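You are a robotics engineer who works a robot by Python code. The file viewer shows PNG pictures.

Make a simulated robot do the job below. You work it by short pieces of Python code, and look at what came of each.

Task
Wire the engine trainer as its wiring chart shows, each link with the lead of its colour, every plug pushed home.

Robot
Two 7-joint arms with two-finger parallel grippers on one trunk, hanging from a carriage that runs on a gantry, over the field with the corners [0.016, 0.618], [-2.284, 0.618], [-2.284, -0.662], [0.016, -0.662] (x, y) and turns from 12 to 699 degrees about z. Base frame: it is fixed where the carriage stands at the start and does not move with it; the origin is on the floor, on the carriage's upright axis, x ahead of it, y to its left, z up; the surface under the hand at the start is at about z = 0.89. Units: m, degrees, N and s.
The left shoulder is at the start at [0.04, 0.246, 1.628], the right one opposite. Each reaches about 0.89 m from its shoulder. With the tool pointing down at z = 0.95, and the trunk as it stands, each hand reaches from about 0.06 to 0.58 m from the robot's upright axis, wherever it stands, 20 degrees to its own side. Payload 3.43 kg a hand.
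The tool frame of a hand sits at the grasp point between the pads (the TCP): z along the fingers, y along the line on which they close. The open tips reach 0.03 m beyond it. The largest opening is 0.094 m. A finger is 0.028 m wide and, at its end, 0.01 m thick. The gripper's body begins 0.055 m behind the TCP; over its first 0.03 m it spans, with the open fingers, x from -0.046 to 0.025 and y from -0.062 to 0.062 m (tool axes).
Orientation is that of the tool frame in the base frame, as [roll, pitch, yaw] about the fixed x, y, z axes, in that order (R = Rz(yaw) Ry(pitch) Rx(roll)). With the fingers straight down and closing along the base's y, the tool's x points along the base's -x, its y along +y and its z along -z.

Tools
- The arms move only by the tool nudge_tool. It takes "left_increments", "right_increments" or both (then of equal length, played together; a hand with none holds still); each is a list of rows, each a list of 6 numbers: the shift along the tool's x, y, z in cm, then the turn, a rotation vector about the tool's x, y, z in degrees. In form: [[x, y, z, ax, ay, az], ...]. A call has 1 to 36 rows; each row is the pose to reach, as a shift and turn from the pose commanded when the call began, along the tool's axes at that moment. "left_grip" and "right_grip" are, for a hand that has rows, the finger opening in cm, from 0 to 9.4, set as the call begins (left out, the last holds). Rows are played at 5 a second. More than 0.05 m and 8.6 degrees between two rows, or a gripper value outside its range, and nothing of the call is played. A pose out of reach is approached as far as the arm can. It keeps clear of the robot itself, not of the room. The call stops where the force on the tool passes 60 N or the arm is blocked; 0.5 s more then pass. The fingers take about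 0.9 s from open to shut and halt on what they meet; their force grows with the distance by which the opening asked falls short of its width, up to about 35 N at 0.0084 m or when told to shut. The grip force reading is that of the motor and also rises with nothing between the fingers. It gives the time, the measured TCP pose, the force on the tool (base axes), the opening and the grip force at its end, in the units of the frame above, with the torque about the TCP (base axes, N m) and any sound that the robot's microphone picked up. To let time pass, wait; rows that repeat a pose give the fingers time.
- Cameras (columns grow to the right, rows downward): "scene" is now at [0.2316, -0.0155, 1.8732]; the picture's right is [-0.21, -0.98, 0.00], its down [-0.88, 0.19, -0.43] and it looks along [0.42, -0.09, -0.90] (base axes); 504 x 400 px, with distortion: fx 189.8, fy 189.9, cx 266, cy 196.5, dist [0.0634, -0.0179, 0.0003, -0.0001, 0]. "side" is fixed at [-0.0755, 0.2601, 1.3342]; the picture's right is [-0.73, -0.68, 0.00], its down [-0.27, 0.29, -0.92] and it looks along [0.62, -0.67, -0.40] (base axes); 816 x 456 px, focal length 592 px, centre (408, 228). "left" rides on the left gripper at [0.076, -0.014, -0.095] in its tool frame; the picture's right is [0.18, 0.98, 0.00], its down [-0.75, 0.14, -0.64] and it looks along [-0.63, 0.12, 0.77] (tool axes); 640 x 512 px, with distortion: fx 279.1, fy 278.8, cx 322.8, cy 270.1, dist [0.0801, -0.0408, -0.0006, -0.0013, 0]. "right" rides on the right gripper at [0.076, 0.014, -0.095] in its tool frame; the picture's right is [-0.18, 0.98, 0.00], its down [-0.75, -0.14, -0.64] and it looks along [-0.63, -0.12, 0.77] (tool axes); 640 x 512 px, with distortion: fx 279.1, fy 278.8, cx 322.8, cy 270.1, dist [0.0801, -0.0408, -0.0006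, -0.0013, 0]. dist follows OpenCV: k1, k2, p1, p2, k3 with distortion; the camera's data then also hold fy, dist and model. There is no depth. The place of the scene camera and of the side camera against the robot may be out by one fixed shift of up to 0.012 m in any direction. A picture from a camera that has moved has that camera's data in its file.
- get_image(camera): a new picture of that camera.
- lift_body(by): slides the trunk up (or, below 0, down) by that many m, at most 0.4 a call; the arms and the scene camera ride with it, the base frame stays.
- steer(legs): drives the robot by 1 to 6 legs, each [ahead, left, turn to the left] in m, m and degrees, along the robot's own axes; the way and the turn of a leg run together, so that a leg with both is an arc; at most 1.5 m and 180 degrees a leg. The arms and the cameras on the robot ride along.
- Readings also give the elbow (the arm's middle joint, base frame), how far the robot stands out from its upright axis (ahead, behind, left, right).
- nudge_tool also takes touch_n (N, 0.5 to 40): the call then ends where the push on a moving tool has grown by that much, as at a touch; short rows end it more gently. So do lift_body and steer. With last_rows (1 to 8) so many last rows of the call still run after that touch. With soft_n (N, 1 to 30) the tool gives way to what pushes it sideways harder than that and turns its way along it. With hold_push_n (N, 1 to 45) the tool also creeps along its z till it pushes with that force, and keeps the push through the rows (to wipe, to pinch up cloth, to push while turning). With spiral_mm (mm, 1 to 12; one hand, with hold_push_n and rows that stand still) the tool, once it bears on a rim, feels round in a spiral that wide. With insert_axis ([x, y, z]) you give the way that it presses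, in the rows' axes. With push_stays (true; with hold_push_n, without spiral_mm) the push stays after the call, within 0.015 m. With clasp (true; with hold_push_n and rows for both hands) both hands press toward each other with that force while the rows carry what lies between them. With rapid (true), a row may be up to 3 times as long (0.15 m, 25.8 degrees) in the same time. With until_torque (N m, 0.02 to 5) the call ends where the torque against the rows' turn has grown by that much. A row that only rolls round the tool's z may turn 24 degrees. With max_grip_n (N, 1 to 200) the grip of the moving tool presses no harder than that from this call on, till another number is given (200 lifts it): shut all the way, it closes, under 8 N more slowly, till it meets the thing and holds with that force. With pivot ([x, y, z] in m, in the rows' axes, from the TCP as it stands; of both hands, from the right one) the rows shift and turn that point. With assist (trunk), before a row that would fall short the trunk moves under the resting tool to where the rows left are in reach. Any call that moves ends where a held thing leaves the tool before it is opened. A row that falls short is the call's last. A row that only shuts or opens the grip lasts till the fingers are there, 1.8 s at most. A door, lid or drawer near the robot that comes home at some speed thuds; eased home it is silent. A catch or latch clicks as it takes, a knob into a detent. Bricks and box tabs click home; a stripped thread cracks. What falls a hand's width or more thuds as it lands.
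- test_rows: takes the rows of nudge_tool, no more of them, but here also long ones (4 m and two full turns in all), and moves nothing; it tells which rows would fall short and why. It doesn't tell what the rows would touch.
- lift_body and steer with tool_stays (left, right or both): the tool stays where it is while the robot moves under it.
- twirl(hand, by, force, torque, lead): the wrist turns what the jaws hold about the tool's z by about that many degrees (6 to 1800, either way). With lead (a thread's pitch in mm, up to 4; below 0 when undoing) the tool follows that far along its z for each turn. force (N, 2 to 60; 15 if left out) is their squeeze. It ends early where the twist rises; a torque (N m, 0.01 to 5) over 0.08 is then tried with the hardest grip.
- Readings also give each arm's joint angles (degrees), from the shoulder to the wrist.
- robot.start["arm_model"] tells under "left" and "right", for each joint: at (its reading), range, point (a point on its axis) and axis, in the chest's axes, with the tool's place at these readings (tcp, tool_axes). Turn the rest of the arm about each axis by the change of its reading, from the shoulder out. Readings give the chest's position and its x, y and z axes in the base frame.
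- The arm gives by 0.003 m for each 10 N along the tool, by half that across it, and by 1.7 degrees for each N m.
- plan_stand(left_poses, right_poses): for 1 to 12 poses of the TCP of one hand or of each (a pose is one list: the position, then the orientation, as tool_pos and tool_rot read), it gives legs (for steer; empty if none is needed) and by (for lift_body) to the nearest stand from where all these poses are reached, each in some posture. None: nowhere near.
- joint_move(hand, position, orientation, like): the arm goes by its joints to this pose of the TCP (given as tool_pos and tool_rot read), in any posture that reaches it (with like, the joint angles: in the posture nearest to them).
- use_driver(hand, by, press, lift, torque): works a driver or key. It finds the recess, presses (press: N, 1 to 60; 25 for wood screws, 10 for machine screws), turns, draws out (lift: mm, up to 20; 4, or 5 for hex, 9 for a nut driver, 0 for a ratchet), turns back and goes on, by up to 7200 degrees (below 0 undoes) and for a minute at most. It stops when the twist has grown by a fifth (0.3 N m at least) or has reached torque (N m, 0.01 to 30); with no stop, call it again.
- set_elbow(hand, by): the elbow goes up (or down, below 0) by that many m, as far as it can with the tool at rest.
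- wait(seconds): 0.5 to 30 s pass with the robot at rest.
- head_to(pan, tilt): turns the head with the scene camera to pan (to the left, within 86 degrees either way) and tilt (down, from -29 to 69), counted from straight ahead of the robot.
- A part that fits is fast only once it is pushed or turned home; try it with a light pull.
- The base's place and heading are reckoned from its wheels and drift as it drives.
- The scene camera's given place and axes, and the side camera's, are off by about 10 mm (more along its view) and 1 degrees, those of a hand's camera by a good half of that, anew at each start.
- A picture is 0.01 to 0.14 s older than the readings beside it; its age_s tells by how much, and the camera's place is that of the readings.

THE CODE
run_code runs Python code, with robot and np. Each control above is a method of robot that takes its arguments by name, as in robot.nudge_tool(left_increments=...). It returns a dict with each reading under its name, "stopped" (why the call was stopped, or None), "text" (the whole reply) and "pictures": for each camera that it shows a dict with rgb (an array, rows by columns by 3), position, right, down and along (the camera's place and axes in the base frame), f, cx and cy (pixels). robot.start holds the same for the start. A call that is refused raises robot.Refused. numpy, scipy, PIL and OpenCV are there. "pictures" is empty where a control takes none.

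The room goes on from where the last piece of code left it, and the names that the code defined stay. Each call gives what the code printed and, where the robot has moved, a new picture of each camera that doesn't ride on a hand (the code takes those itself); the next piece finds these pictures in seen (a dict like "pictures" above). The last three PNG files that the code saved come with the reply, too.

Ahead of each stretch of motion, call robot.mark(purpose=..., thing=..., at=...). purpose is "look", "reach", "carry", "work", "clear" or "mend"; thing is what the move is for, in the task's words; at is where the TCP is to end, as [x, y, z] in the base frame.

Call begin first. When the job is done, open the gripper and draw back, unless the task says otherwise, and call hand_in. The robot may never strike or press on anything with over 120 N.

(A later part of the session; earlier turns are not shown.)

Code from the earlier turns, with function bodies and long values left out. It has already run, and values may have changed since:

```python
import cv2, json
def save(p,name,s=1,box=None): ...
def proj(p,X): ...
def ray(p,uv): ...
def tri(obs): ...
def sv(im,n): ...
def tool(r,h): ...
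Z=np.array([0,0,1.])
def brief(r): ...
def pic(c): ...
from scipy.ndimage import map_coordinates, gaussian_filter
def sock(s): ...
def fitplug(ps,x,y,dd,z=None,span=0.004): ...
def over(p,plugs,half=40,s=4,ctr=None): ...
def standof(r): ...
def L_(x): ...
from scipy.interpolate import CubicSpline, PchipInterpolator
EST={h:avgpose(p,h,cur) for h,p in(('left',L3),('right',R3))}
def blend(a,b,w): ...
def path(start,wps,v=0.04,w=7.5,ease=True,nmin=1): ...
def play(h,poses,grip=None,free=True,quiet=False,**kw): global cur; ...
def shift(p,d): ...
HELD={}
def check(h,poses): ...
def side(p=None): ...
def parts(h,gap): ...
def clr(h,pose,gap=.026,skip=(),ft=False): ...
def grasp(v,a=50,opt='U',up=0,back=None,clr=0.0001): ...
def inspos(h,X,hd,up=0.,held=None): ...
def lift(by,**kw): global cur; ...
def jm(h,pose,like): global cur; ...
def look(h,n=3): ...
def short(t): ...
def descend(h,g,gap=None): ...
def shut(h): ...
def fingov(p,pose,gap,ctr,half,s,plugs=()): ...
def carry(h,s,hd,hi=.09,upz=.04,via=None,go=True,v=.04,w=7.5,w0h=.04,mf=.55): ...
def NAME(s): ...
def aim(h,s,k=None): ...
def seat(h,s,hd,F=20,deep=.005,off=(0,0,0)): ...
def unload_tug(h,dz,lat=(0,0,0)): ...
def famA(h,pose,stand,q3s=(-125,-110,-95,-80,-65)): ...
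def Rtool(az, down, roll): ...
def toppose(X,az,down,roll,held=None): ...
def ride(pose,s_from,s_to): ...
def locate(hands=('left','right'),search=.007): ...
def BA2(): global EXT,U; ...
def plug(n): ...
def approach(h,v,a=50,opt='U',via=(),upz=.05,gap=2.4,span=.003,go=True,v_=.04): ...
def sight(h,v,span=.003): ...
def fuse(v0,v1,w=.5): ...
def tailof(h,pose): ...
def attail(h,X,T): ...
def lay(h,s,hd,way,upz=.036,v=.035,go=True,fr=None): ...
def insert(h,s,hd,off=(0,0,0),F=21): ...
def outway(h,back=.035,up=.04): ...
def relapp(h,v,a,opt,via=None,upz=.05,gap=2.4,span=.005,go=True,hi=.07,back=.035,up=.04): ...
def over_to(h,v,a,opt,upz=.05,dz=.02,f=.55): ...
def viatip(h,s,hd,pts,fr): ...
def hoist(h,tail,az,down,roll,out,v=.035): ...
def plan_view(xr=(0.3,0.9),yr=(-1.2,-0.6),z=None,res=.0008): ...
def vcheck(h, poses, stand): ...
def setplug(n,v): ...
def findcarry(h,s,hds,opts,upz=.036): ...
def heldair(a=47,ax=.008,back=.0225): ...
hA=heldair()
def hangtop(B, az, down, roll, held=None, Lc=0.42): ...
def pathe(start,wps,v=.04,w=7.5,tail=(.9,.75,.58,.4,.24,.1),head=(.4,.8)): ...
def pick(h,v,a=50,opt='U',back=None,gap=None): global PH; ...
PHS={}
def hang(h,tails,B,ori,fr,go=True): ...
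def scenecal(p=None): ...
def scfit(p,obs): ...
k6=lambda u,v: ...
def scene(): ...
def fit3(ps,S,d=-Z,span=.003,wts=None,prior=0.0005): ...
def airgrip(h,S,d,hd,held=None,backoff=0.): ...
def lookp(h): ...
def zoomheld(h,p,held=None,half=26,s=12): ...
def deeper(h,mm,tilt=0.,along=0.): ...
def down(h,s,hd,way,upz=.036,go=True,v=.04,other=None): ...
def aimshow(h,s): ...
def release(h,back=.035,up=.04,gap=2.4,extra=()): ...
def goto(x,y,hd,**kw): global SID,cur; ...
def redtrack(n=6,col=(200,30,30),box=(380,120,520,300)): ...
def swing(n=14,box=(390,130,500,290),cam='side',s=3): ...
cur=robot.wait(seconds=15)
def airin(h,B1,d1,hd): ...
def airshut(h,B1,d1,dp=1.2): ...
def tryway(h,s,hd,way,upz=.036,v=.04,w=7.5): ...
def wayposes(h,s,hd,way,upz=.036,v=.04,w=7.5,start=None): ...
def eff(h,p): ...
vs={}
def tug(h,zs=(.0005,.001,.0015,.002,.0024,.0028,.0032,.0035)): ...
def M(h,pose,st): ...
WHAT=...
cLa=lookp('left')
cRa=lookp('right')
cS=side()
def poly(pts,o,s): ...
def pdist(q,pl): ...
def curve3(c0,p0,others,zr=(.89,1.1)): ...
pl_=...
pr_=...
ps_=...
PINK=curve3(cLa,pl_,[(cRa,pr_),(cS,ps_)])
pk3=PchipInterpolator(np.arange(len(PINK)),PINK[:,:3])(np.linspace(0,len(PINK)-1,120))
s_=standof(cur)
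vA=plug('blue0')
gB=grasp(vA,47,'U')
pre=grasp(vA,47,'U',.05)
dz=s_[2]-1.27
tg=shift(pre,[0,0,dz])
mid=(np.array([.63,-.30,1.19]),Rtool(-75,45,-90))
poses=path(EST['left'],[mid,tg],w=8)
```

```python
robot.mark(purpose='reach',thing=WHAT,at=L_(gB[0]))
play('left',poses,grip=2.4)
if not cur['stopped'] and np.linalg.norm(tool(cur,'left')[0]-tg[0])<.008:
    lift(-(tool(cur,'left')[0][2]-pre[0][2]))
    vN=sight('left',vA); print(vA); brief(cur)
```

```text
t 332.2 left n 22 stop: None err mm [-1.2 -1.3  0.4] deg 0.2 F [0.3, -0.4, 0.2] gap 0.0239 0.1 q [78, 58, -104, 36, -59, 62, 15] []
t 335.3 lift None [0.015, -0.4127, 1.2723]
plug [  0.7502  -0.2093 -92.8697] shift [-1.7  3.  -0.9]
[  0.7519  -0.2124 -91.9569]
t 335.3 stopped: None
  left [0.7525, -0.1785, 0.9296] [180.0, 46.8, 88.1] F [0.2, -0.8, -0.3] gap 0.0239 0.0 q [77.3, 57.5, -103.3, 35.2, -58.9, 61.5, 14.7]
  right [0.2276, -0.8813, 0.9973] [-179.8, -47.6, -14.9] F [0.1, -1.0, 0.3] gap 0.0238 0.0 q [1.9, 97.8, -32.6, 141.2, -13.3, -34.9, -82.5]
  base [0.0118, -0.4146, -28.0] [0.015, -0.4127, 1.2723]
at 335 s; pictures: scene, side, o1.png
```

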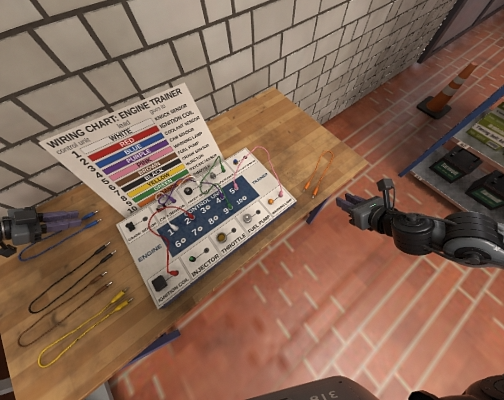

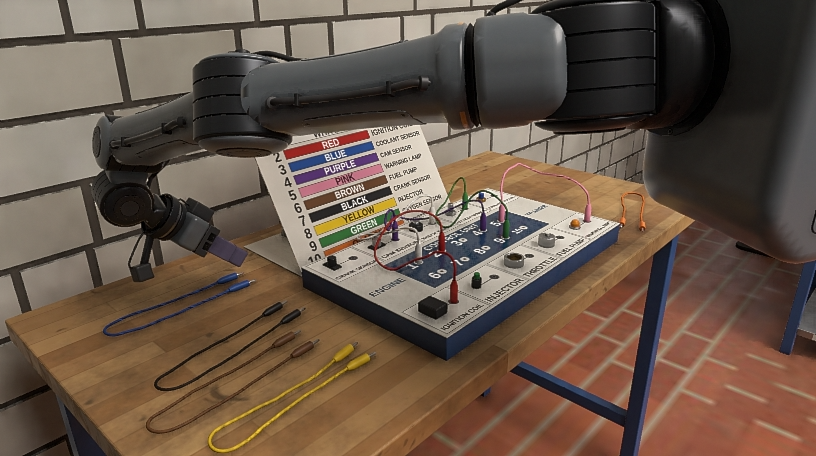

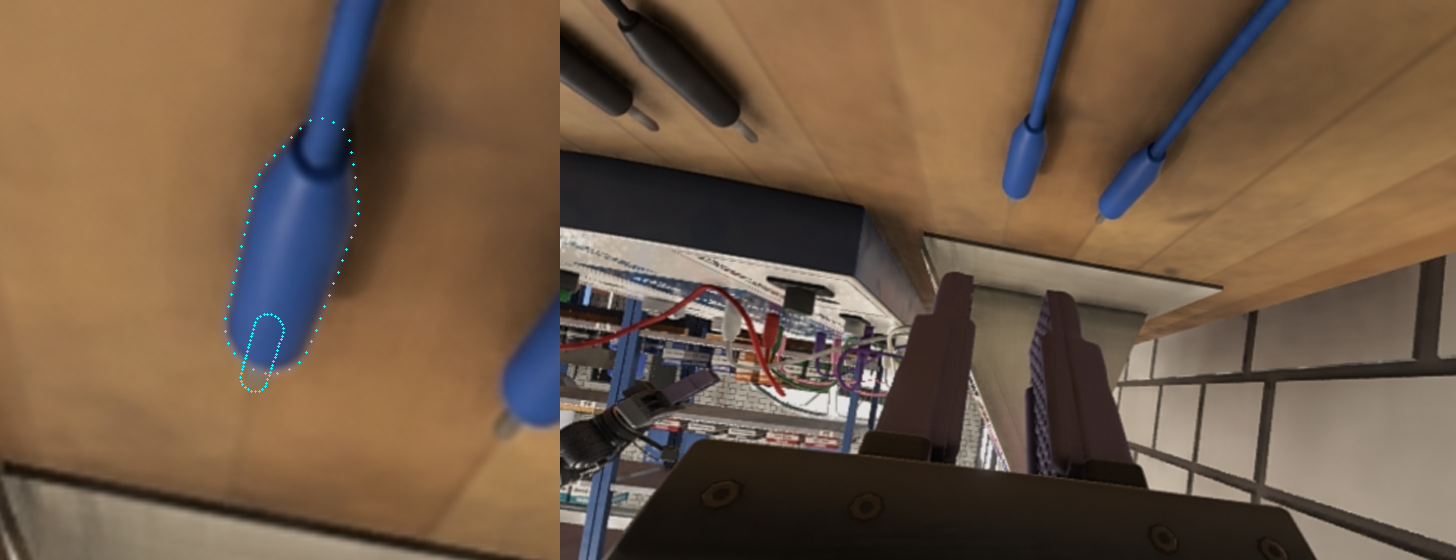

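```python
vP=fuse(vA,vN,.55); vP[0]+=.0004; print(vP)
ok=pick('left',vP,47)
sv(np.hstack([zoomheld('left',PHS['left']),cv2.resize(PHS['left']['rgb'][:400],(998,624),interpolation=cv2.INTER_CUBIC)]),'o1.png')
s_=standof(cur); sU=(s_[0],s_[1],1.42,s_[3])
for B in((.44,-.70,1.09),(.48,-.68,1.09),(.52,-.70,1.09)):
    for az,dn,ro in((-120,10,-75),(-105,10,-75),(-90,10,-75)):
        top=hangtop(B,az,dn,ro,HELD['left']); m,q,_=famA('left',top,sU,(-105,-85,-65,-45))
        print(B,(az,dn,ro),np.round(top[0],3),round(m),np.round(q).astype(int).tolist())
    B0=np.array(B)+[-.03,0,-.065]
    print('   right',[(hd,M('right',airgrip('right',B0,-Z,hd),sU)) for hd in(170,185,200)])
```

```text
[  0.7505  -0.2109 -92.8697]
t 338.0 left n 7 stop: None err mm [ 0.6 -0.   1.3] deg 0.2 F [0.3, 0.7, 1.2] gap 0.0239 0.1 q [71, 51, -109, 25, -48, 70, 19] []
t 338.7 left n 1 stop: None err mm [-0.1 -0.2  0.1] deg 0.1 F [0.1, -0.2, -0.4] gap 0.01 34.7 q [71, 51, -109, 25, -48, 70, 19] []
dz 0.7 held True
(0.44, -0.7, 1.09) (-120, 10, -75) [ 0.36  -0.702  1.461] 33 [70, 26, -45, 110, -51, 12, 7]
(0.44, -0.7, 1.09) (-105, 10, -75) [ 0.363 -0.723  1.461] 29 [69, 23, -45, 115, -50, -9, 13]
(0.44, -0.7, 1.09) (-90, 10, -75) [ 0.372 -0.742  1.461] 26 [68, 18, -45, 118, -52, -30, 18]
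   right [(170, 23), (185, 24), (200, 28)]
(0.48, -0.68, 1.09) (-120, 10, -75) [ 0.4   -0.682  1.461] 35 [84, 39, -65, 109, -32, 24, 13]
(0.48, -0.68, 1.09) (-105, 10, -75) [ 0.403 -0.703  1.461] 31 [70, 29, -45, 113, -48, -2, 12]
(0.48, -0.68, 1.09) (-90, 10, -75) [ 0.412 -0.722  1.461] 27 [69, 25, -45, 117, -50, -23, 17]
   right [(170, 31), (185, 31), (200, 33)]
(0.52, -0.7, 1.09) (-120, 10, -75) [ 0.44  -0.702  1.461] 45 [84, 35, -65, 99, -34, 28, 8]
(0.52, -0.7, 1.09) (-105, 10, -75) [ 0.443 -0.723  1.461] 39 [84, 35, -65, 105, -32, 8, 14]
(0.52, -0.7, 1.09) (-90, 10, -75) [ 0.452 -0.742  1.461] 36 [70, 23, -45, 108, -48, -19, 10]
   right [(170, 38), (185, 39), (200, 41)]
at 339 s; pictures: scene, side, o1.png
```

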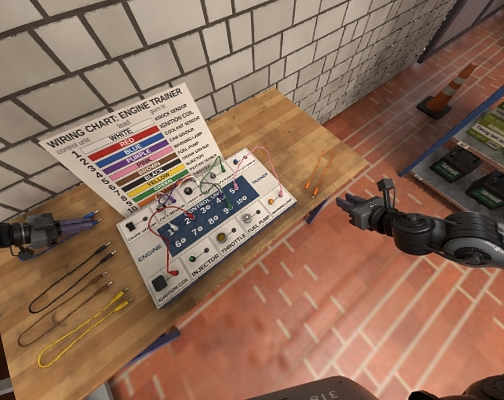

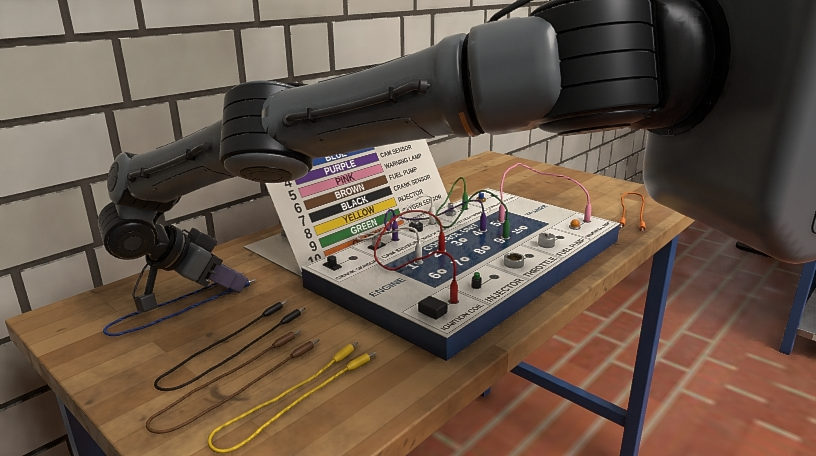

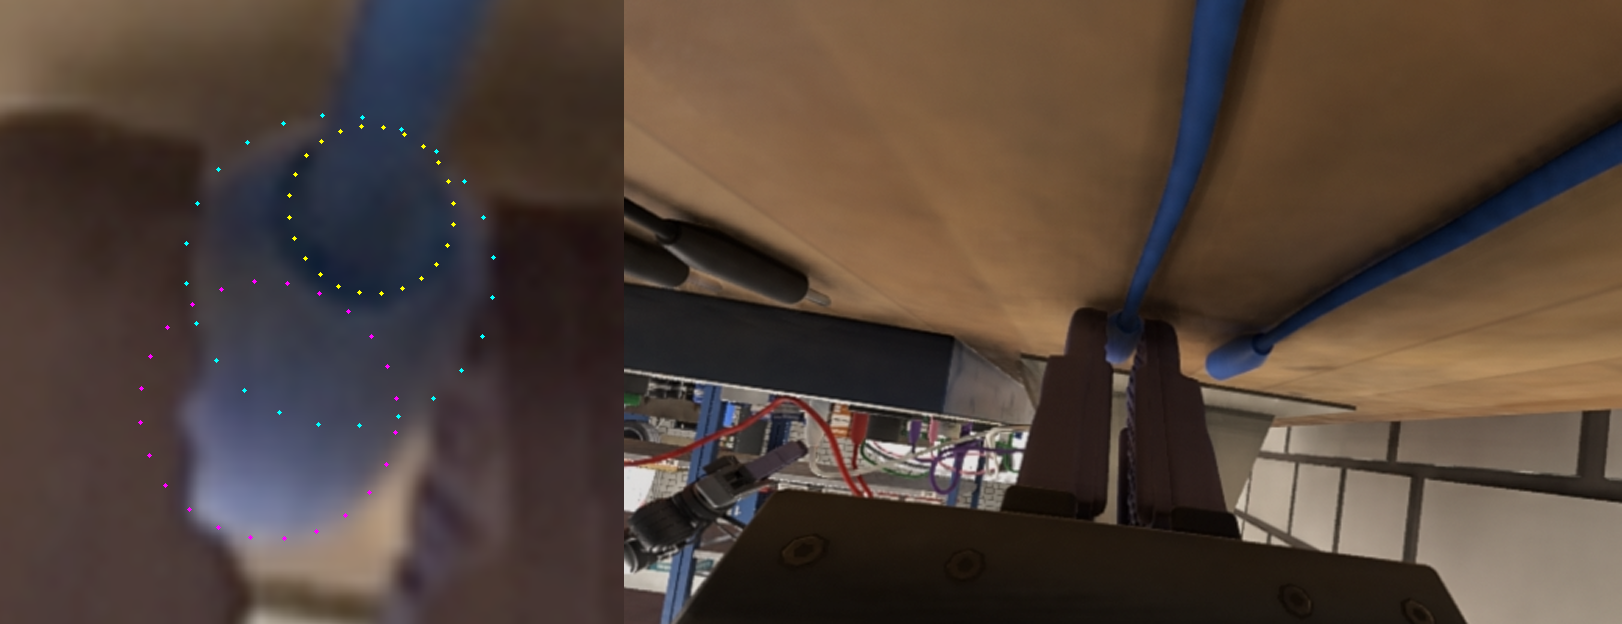

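```python
def shaped(start,wps,v=.045,w=8,lag=3.2):
    fine=[start]+path(start,wps,v=v/10,w=w/10,ease=False); n=(len(fine)-1)/10
    def at(t):
        a=1.5; tt=np.clip(t,0,n+a)
        u=tt**2/(2*a) if tt<a else (n-(n+a-tt)**2/(2*a) if tt>n else tt-a/2)
        x=np.clip(u*10,0,len(fine)-1); i=min(int(x),len(fine)-2); return blend(fine[i],fine[i+1],x-i)
    N=int(np.ceil(n+1.5+lag)); return [blend(at(k),at(k-lag),.5) for k in range(1,N+1)]
def hangposes(h,e,tails,B,ori,fr,v=.045):
    top=hangtop(B,*ori,HELD[h]); w0=(e[0]+[0,0,.05],blend(e,top,.04)[1])
    return shaped(e,[w0]+[attail(h,t,blend(e,top,f)[1]) for t,f in zip(tails,fr)]+[top],v=v)
B=(.52,-.70,1.09); ori=(-110,10,-75); tails=[(.745,-.13,1.26),(.70,-.18,1.45),(.58,-.42,1.49)]; fr=[.3,.6,.85]
e=shift(EST['left'],[0,0,1.42-s_[2]]); poses=hangposes('left',e,tails,B,ori,fr); print(len(poses),tailof('left',poses[-1]),short(vcheck('left',poses,sU)))
wayB=[((.50,-.63,1.35),(-85,28,-130)),((.535,-.56,1.19),(-45,45,-172)),((.538,-.542,1.04),None)]
ps,fin=wayposes('left','3',160,wayB,start=poses[-1]); print(len(ps),short(vcheck('left',poses[1::2]+[poses[-1]]+ps[1::2]+[fin],sU)),clr('left',fin,.024))
```

```text
29 [ 0.4543 -0.736   1.4536] left row 13, 14, 15, 16, 17, 18, 19, 20, 21, 22, 23, 24, 25, 26, 27, 28, 29 (row 13: joint 3, 5 at its end (1 ; short by 0.011 m and 1.0 degree
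20 left row 7, 8, 9, 10, 11, 12, 13, 14, 15, 16, 17, 18, 19, 20, 21, 22, 23, 24, 25, 26 (row 7: joint 3, 5 at its; short by 0.058 m and 7.0 degree [3, 31, 117]
at 339 s; pictures: scene, side
```

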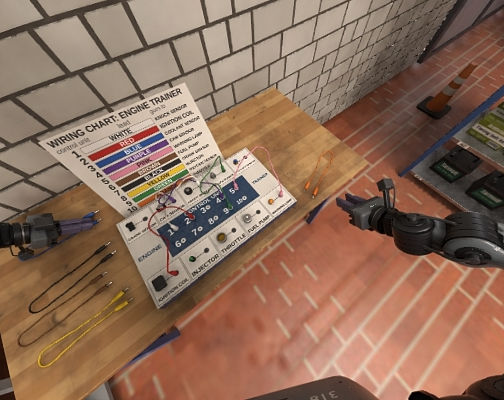

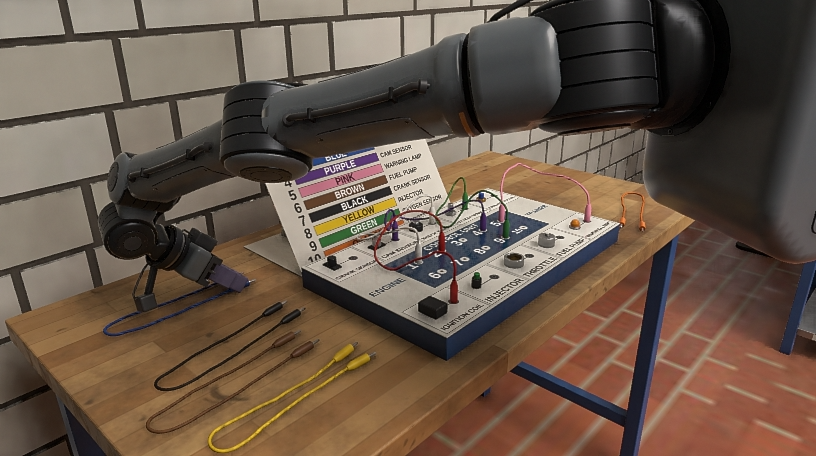

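```python
for zc in(1.42,1.46):
  sU=(s_[0],s_[1],zc,s_[3]); e=shift(EST['left'],[0,0,zc-s_[2]])
  for tails,fr in(([(.745,-.13,1.26),(.70,-.18,1.45),(.58,-.42,1.49)],[.65,.95,1.]),
                ([(.745,-.15,1.26),(.69,-.22,1.42),(.58,-.44,1.46)],[.55,.9,1.]),
                ([(.73,-.15,1.26),(.65,-.22,1.42),(.55,-.44,1.46)],[.45,.8,1.])):
    poses=hangposes('left',e,tails,B,ori,fr); t=short(vcheck('left',poses,sU))
    ps,fin=wayposes('left','3',160,wayB,start=poses[-1]); print(zc,fr,len(poses),t[:20],t[-60:],'|',short(vcheck('left',poses[1::2]+[poses[-1]]+ps[1::2]+[fin],sU))[-80:])
```

```text
1.42 [0.65, 0.95, 1.0] 31 left row 18, 19, 20,  at its end (1 is at the sh; short by 0.035 m and 1.0 degree |  23, 24, 25, 26, 27 (row 9: joint 3, 5 at its e; short by 0.039 m and 1.0 degree
1.42 [0.55, 0.9, 1.0] 29 OK OK | OK
1.42 [0.45, 0.8, 1.0] 28 OK OK | OK
1.46 [0.65, 0.95, 1.0] 31 left row 18, 19, 20,  at its end (1 is at the sh; short by 0.045 m and 1.0 degree |  23, 24, 25, 26, 27 (row 9: joint 3, 5 at its e; short by 0.048 m and 1.0 degree
1.46 [0.55, 0.9, 1.0] 29 OK OK | OK
1.46 [0.45, 0.8, 1.0] 28 OK OK | OK
at 339 s; pictures: scene, side
```

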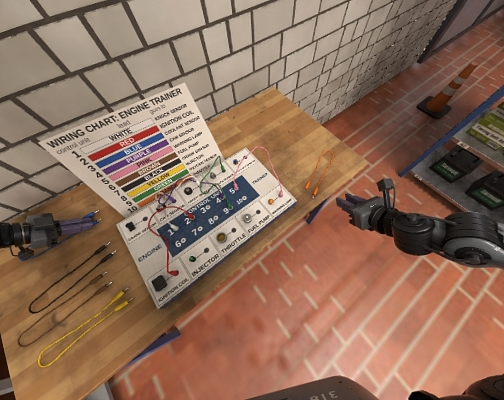

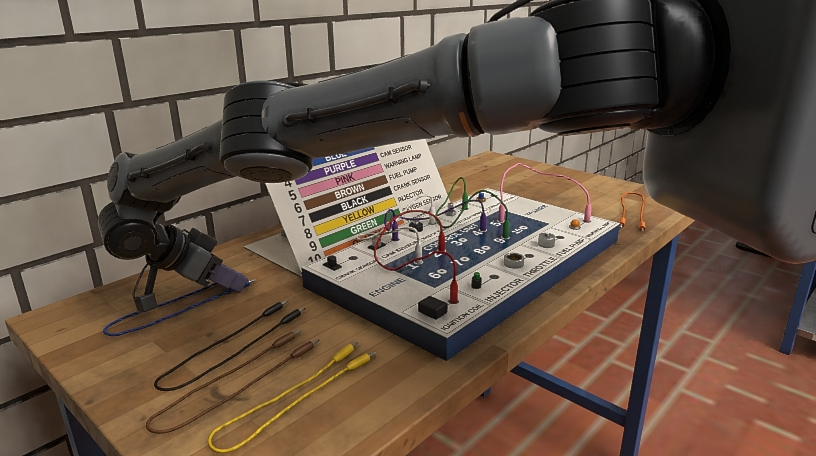

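```python
def hang2(h,tails,B,ori,fr,go=True,then=None,v=.045):
    poses=hangposes(h,EST[h],tails,B,ori,fr,v); t=check(h,poses); cl=np.min([clr(h,p,.01) for p in poses],0); t2='every'
    if then:
        ps,fin=wayposes(h,*then,start=poses[-1]); t2=check(h,(poses[1::2]+[poses[-1]]+ps[1::2])[:35]+[fin])
    print(len(poses),short(t),'|',short(t2),cl)
    if go and t.startswith('every') and t2.startswith('every') and cl.min()>3:
        robot.mark(purpose='carry',thing=WHAT.split(',')[0]+', lifted to hang its other plug before the free hand',at=L_(poses[-1][0])); play(h,poses); return True
tails=[(.73,-.15,1.26),(.65,-.22,1.425),(.55,-.44,1.475)]; fr=[.45,.8,1.]
robot.mark(purpose='carry',thing='blue lead, lifted to hang its other plug before the free hand',at=L_(hangtop(B,*ori,HELD['left'])[0]))
lift(1.425-s_[2]); print(cur['left_finger_gap'])
if .0088<cur['left_finger_gap']<.011 and hang2('left',tails,B,ori,fr,then=('3',160,wayB)):
    sv(swing(12,(440,80,620,260)),'o1.png')
```

```text
t 341.2 lift None [0.0143, -0.4131, 1.4223]
0.01
28 OK | OK [ 80 129 159]
t 347.1 left n 28 stop: None err mm [-0.4  0.9  0.4] deg 0.4 F [0.0, -0.7, -0.6] gap 0.01 34.5 q [115, 37, -110, 105, 5, 18, 31] []
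None None
at 348 s; pictures: scene, side, o1.png
```

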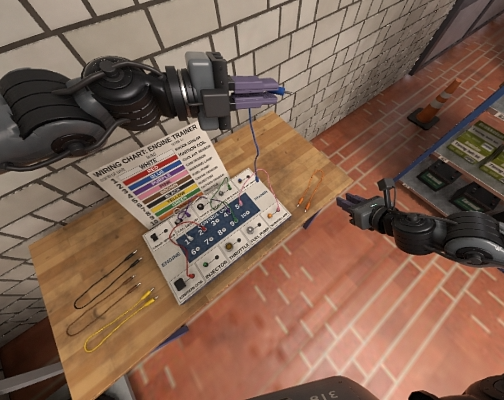

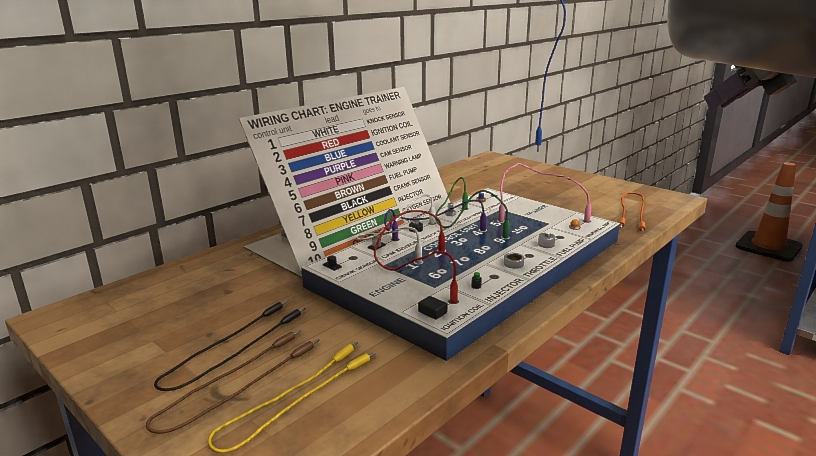

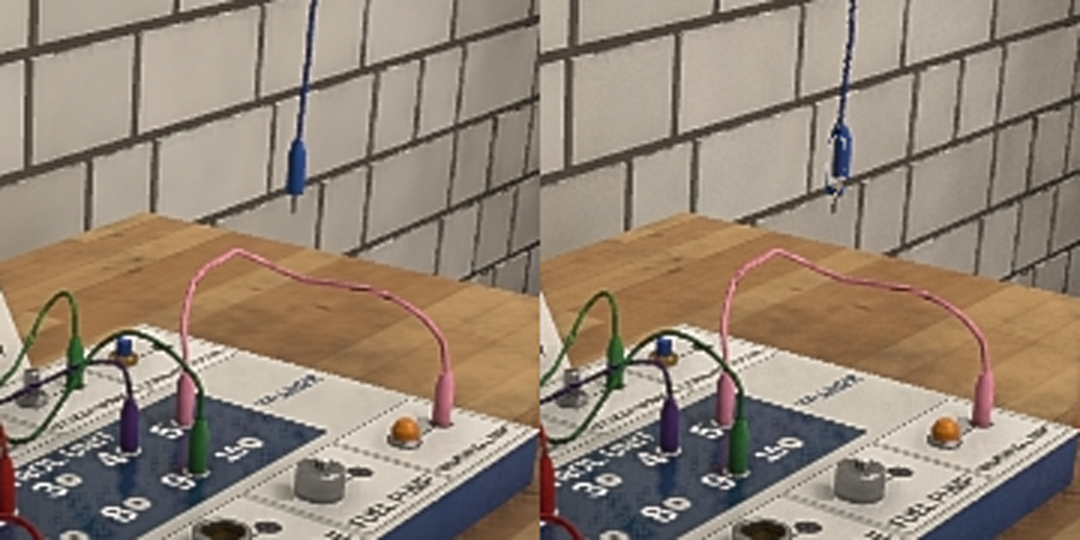

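```python
def still(cam='side',n=8):
    A=np.array([pic(cam)['rgb'].astype(float) for i in range(n)]); d=gaussian_filter(np.abs(A-A.mean(0)).sum(3).max(0),1); return round(float(d.max()),1)
print(still(),still())
cS0=side(); cC0=scene(); cR0=lookp('right')
save(cS0,'s.png',10,(510,105,570,165)); save(cC0,'c.png',14,(235,160,285,210)); save(cR0,'r.png',2,(0,0,500,300))
```

```text
4.9 4.9
x [('3', [-0.6, -0.2]), ('6', [-0.4, -0.5]), ('7', [-0.4, -0.4]), ('8', [-0.5, -0.3]), ('10', [-0.6, -0.2]), ('cool', [-0.8, -0.4]), ('inj', [-0.3, -0.3]), ('thr', [-0.4, -0.2]), ('fuel', [-0.6, -0.0])]
pnp shift mm [ 0.74 -0.71  0.17] deg [-0.   -0.    0.09] rms px 0.04
at 351 s; pictures: s.png, c.png, r.png
```

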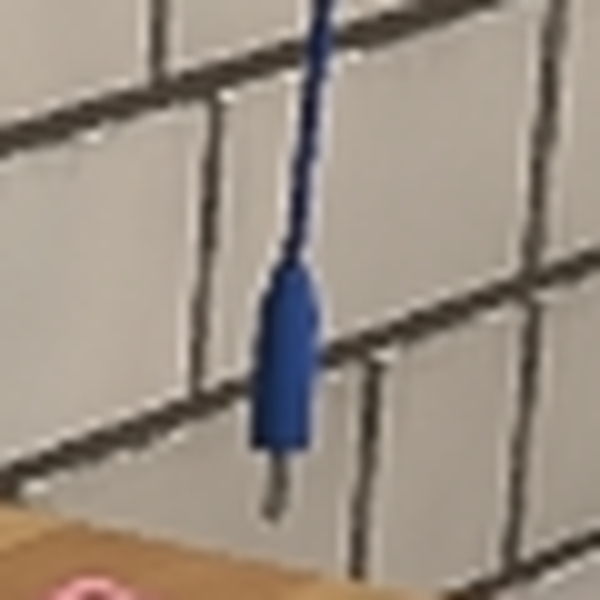

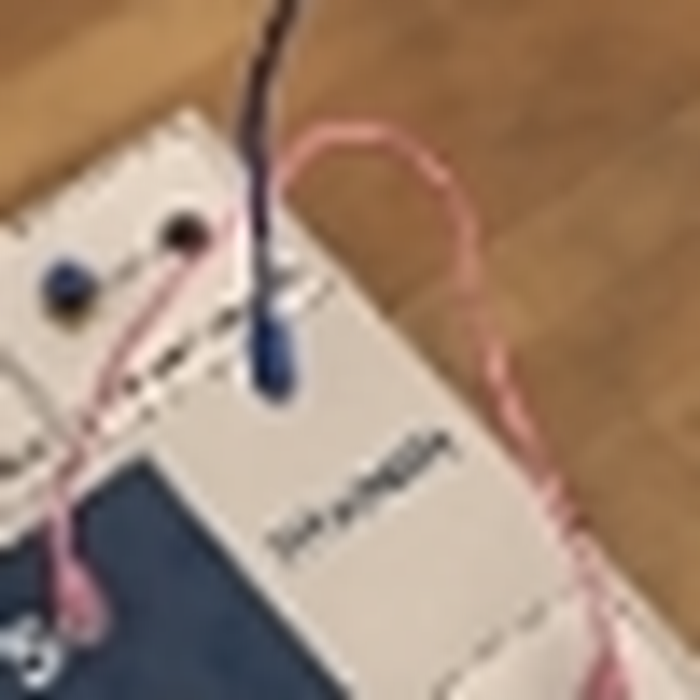

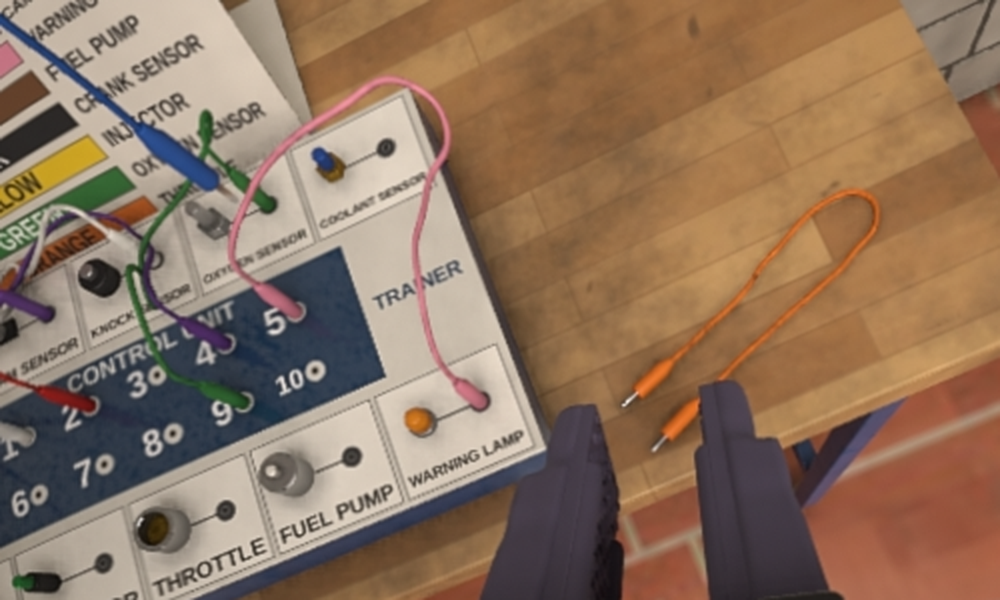

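```python
B0,e_=tri([(cS0,(537.3,149.1)),(cR0,(105.3,90.8))]); print(B0,e_,proj(cC0,B0))
B0,d0=fit3([cR0,cS0],B0,span=.002); print(B0,d0)
for n,g0 in(('orange0',(.343,-.893,115)),('orange1',plug('orange1'))):
    v=fitplug(cR0,*g0,span=.008); v=fitplug(cR0,*v,span=.002); print(n,v); vs[n]=v; setplug(n,v)
def aircome(h,B0,hd,via=(),d=-Z):
    pg=airgrip(h,B0,d,hd); pb=airgrip(h,B0,d,hd,backoff=.07); poses=path(EST[h],list(via)+[pb])
    t=check(h,poses+path(pb,[pg])); cl=np.min([clr(h,p) for p in poses+[pg]],0); print(len(poses),short(t),cl)
    if not(t.startswith('every') and cl.min()>20): return None,None
    robot.mark(purpose='reach',thing=WHAT,at=L_(pg[0])); play(h,poses,grip=4.0)
    c=lookp(h); B1,d1=fit3([c,cS0],B0); print(B1,d1,np.round((B1-B0)*1000,1))
    sv(np.hstack([over(c,[(B1,d1)],60,5),over(cS0,[(B1,d1)],30,10)]),'o1.png'); save(c,'r.png',1.5); return B1,d1
HD2=195; WHAT='blue lead, second plug'
B1,d1=aircome('right',B0,HD2)
```

```text
[ 0.5039 -0.7266  1.0293] [array([0.1, 0.1]), array([-0.3, -0.3])] [[254.4842 185.7499]]
[ 0.504  -0.7267  1.0298] [ 0.0351 -0.0522 -0.998 ]
orange0 [  0.3423  -0.8969 115.7175]
orange1 [  0.3834  -0.8885 109.933 ]
8 OK [105 148 248]
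t 353.4 right n 8 stop: None err mm [-0.1  1.7  0. ] deg 0.2 F [0.9, 0.0, -0.9] gap 0.0399 0.1 q [30, 41, -43, 111, -51, -35, -111] []
x [('3', [-0.5, 0.5]), ('6', [-0.5, 0.6]), ('7', [-0.6, 0.6]), ('8', [-0.6, 0.5]), ('10', [-0.6, 0.2]), ('cool', [-0.3, -0.1]), ('inj', [-0.7, 0.6]), ('thr', [-0.7, 0.5])]
pnp shift mm [ 0.82  0.57 -0.82] deg [-0.01  0.01  0.04] rms px 0.02
[ 0.5022 -0.7238  1.0301] [ 0.0192 -0.0343 -0.9992] [-1.8  2.9  0.3]
at 353 s; pictures: scene, side, o1.png, r.png
```

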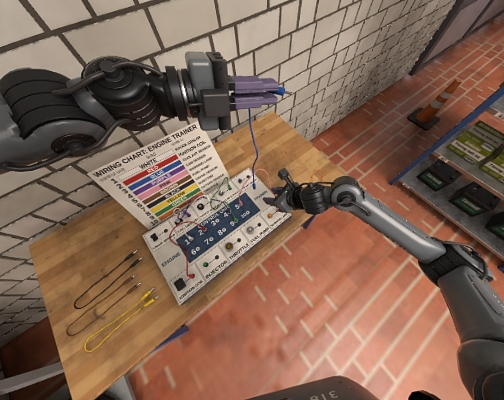

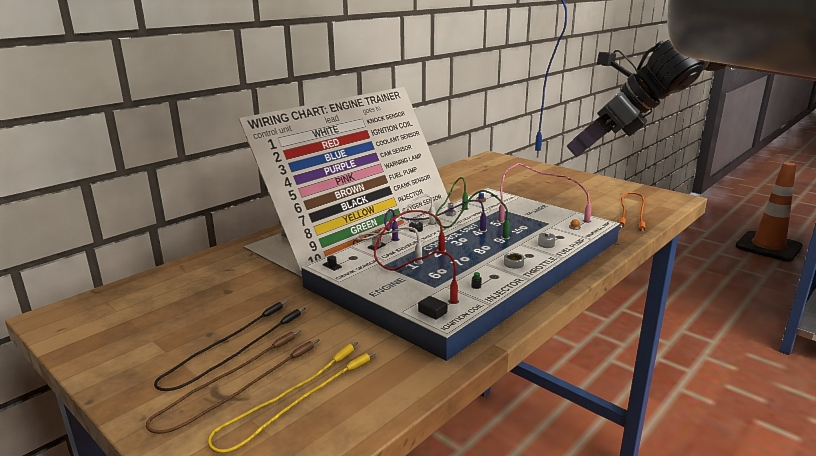

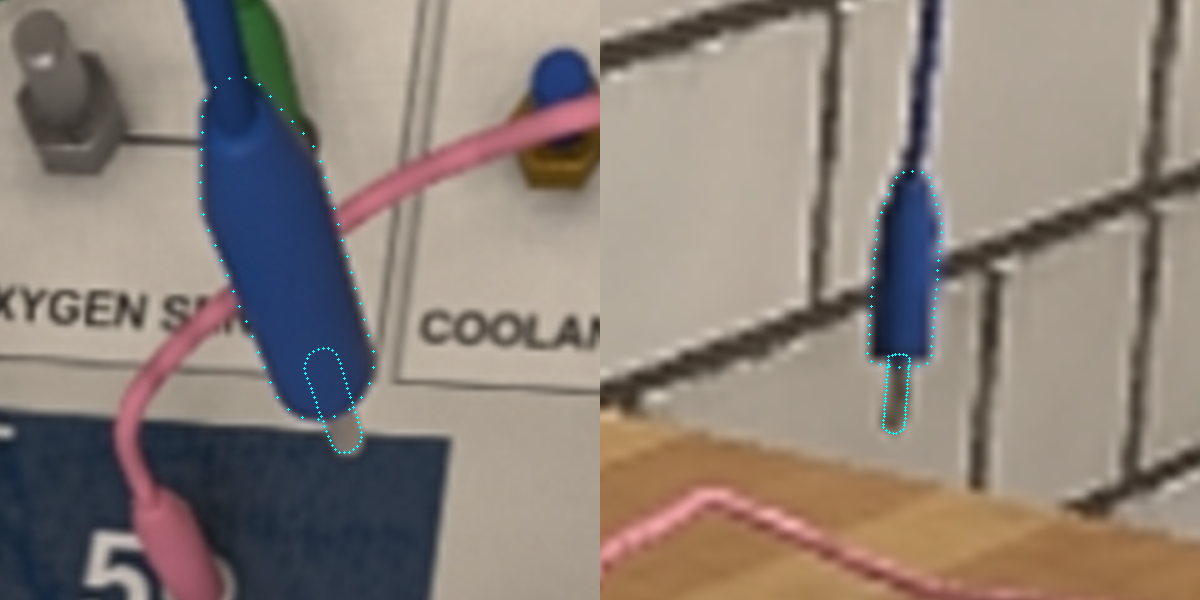

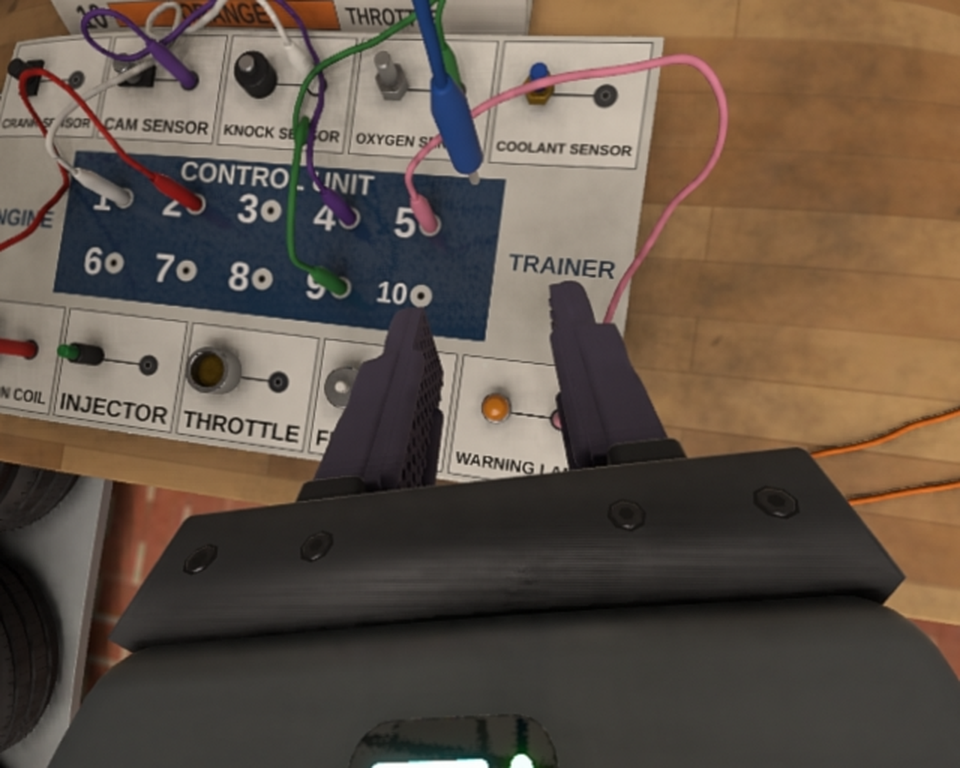

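```python
c2=airin('right',B1,d1,HD2)
```

```text
t 354.8 right n 5 stop: None err mm [-0.8 -1.6  1.9] deg 0.2 F [0.0, 0.3, 0.4] gap 0.0259 0.1 q [36, 32, -47, 100, -49, -39, -116] []
x [('3', [-0.8, -0.2]), ('6', [-0.6, -0.2]), ('7', [-0.7, -0.2]), ('8', [-0.8, -0.1]), ('crank', [-0.6, -0.9]), ('inj', [-0.7, -0.2]), ('thr', [-0.9, -0.1])]
pnp shift mm [ 0.68 -0.77  0.12] deg [ 0.02 -0.01  0.15] rms px 0.04
in tool mm [-8.1 -1.9 41.6] [-0.682 -0.001  0.732] want (array([-0.0078,  0.    ,  0.0408]), array([-0.682 ,  0.    ,  0.7314]))
at 355 s; pictures: scene, side, o1.png
```

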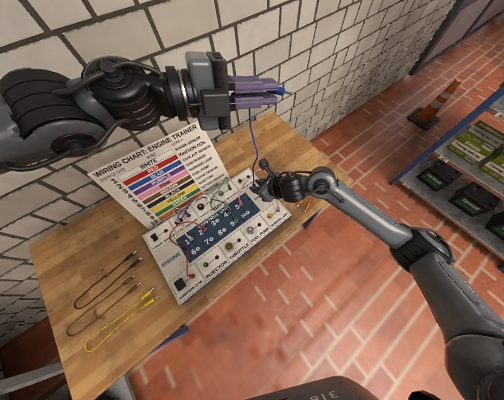

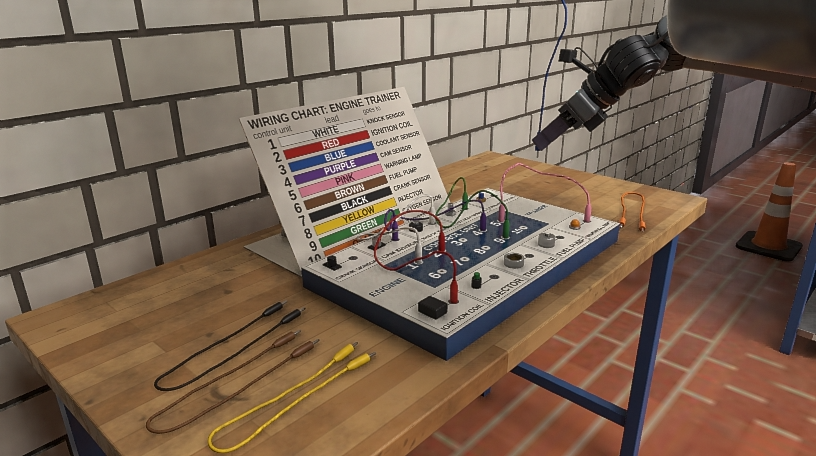

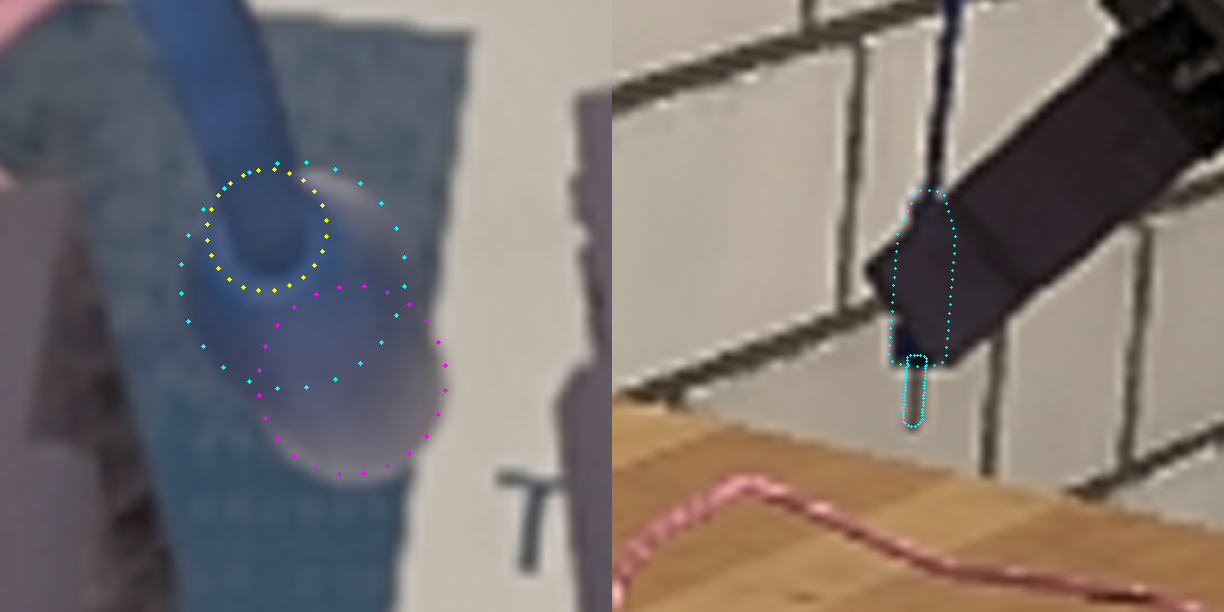

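```python
if airshut('right',B1,d1,.9):
    WHAT='blue lead, first plug'
    ps,fin=wayposes('left','3',160,wayB); print('now',round(eff('left',EST['left']),3),np.round([eff('left',p) for p in ps[::2]],2))
    if down('left','3',160,wayB): p=aimshow('left','3')
```

```text
t 355.5 right n 1 stop: None err mm [-1.1  0.6  0.7] deg 0.6 F [0.3, -0.5, 0.3] gap 0.0105 34.9 q [36, 31, -47, 100, -49, -39, -115] []
now 0.421 [0.42 0.41 0.4  0.38 0.35 0.32 0.29 0.26 0.26 0.28]
20 OK hand clear [ 37  66 152] to other hand 0.142 span [0.39 0.37 0.34 0.32 0.28 0.25 0.22 0.19 0.19 0.21]
t 360.0 left n 20 stop: None err mm [0.2 0.7 1.7] deg 0.2 F [0.8, -0.4, 0.7] gap 0.01 35.4 q [81, 20, -128, 101, -46, -58, -7] []
x [('10', [-1.2, 0.6])]
pnp shift mm [ 1.07 -0.69  0.04] deg [-0.   -0.    0.03] rms px 0.0
tip - socket mm [ 1.2  0.2 22.5] lean deg 0.1
at 360 s; pictures: scene, side, o1.png, r.png, s.png
```

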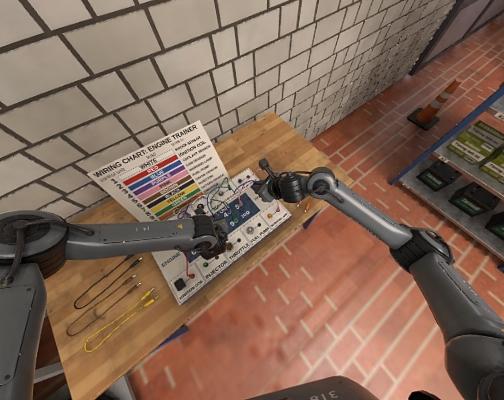

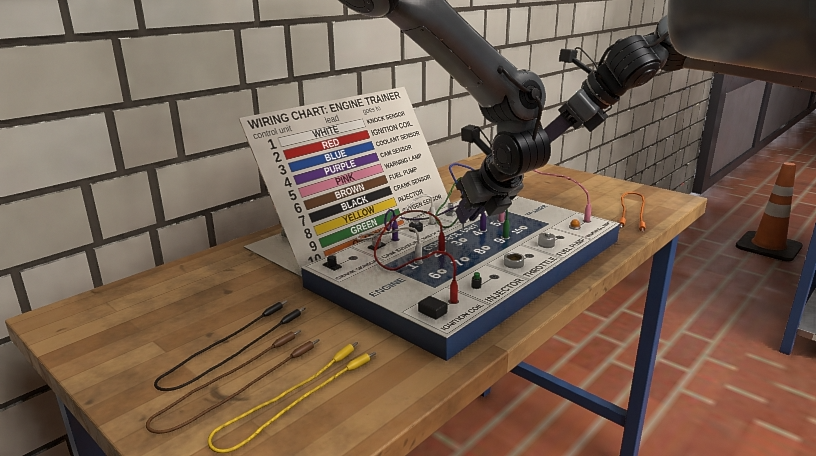

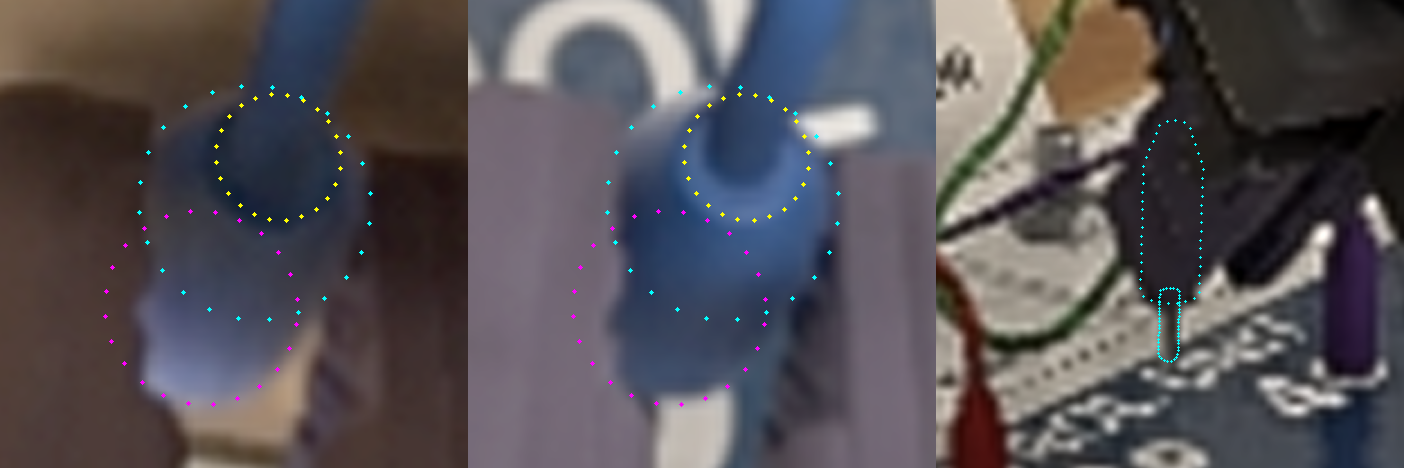

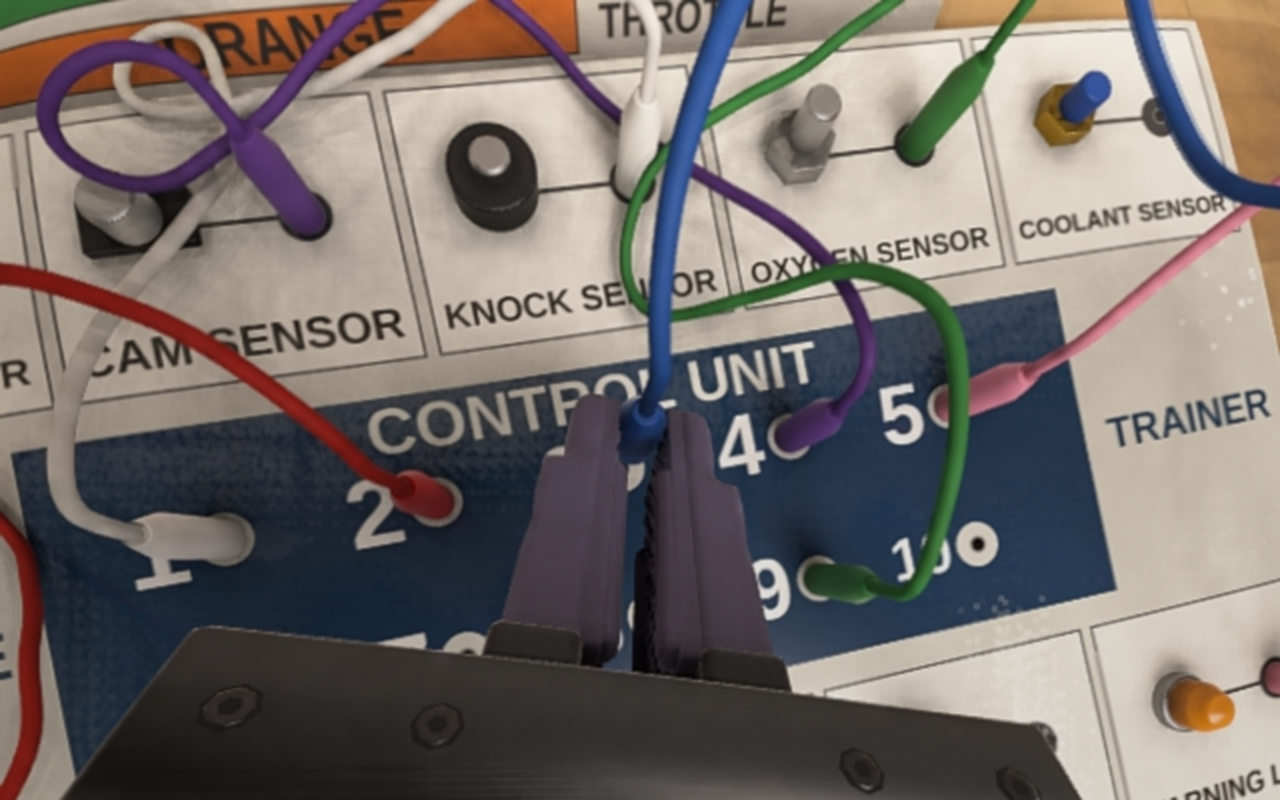

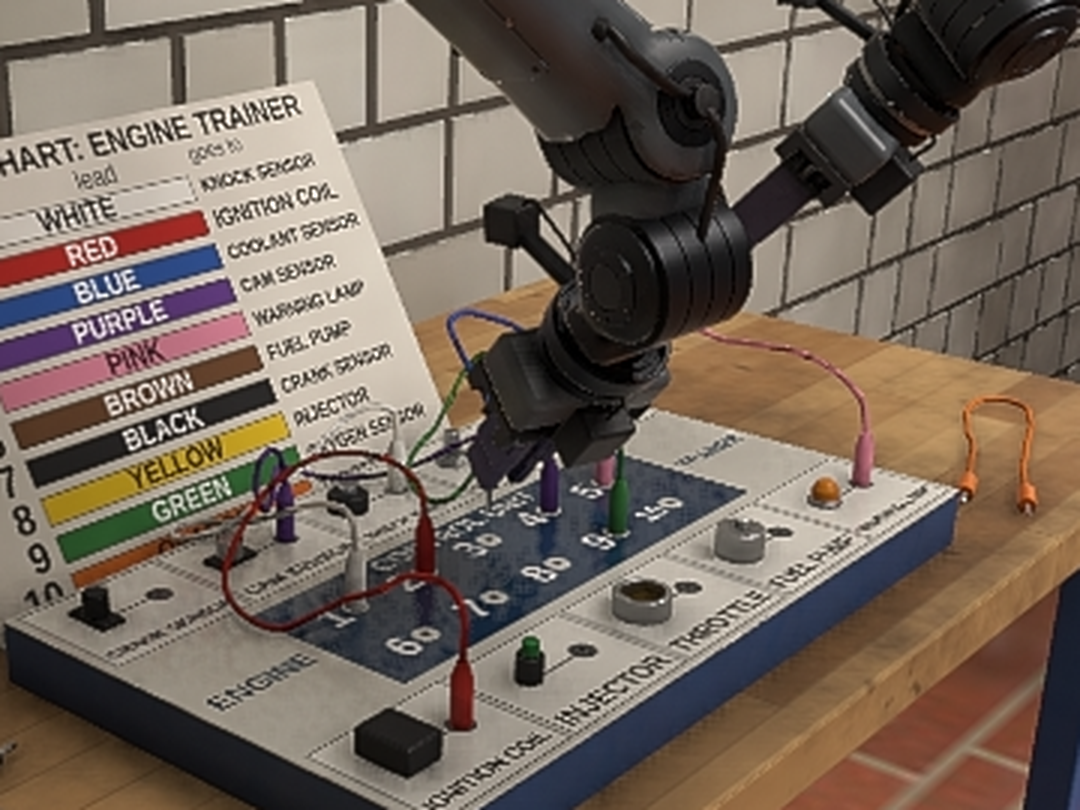

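```python
ok=insert('left','3',160); print(ok)
def onward(h,v,a,via,upz=.05):
    pre=grasp(v,a,'U',upz); poses=[EST[h]]*3+path(EST[h],outway(h)+list(via)+[pre],v=.04,w=8)
    t=check(h,poses[3:38][:35]+[grasp(v,a,'U')]); cl=np.min([clr(h,p,ft=True) for p in poses[7:]],0); print(len(poses),short(t),cl,clr(h,grasp(v,a,'U')))
    return poses if (t.startswith('every') and cl.min()>3 and len(poses)<=36) else None
vA=plug('black0'); print(vA)
poses=onward('left',vA,47,[(np.array([.55,-.36,1.09]),Rtool(-55,48,-95))])
```

```text
t 361.6 left n 4 stop: None err mm [-0.1  0.2  1.8] deg 0.1 F [0.8, 0.1, 0.8] gap 0.01 34.7 q [80, 20, -129, 99, -42, -58, -10] []
t 367.4 press: stopped in row 3 (left hand): it sank and bears again, or is held from two sides; the commanded pose is now the measured one F [2.2, -1.3, -1.5] tq [-0.12, -0.07, -0.03] gap 0.01 shoulder mm 2.0 {'left_mean force': [-1.54, 0.59, 9.5], 'right_mean force': [-0.02, -0.11, 0.08], 'the left tool went since the first touch': [-0.0013, -0.0001, -0.0104], 'heard': 'snap', 'stopped in row 3 (left hand)': 'it sank and bears again, or is held from two sides; the commanded pose is now the measured one'}
x [('cool', [-1.9, 1.4])]
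pnp shift mm [ 1.34 -0.76  0.29] deg [-0.02 -0.01  0.04] rms px 0.0
seated: shoulder - socket mm [ 2.6 -0.6  1.5] in tool y -0.35
t 368.7 tug: stopped in row 4 ( F [2.0, -2.3, -1.0] rose mm 0.1 None None
True
[  0.6084  -0.2111 -81.762 ]
25 OK [50 99 75] [59, 49, 25]
at 369 s; pictures: scene, side
```

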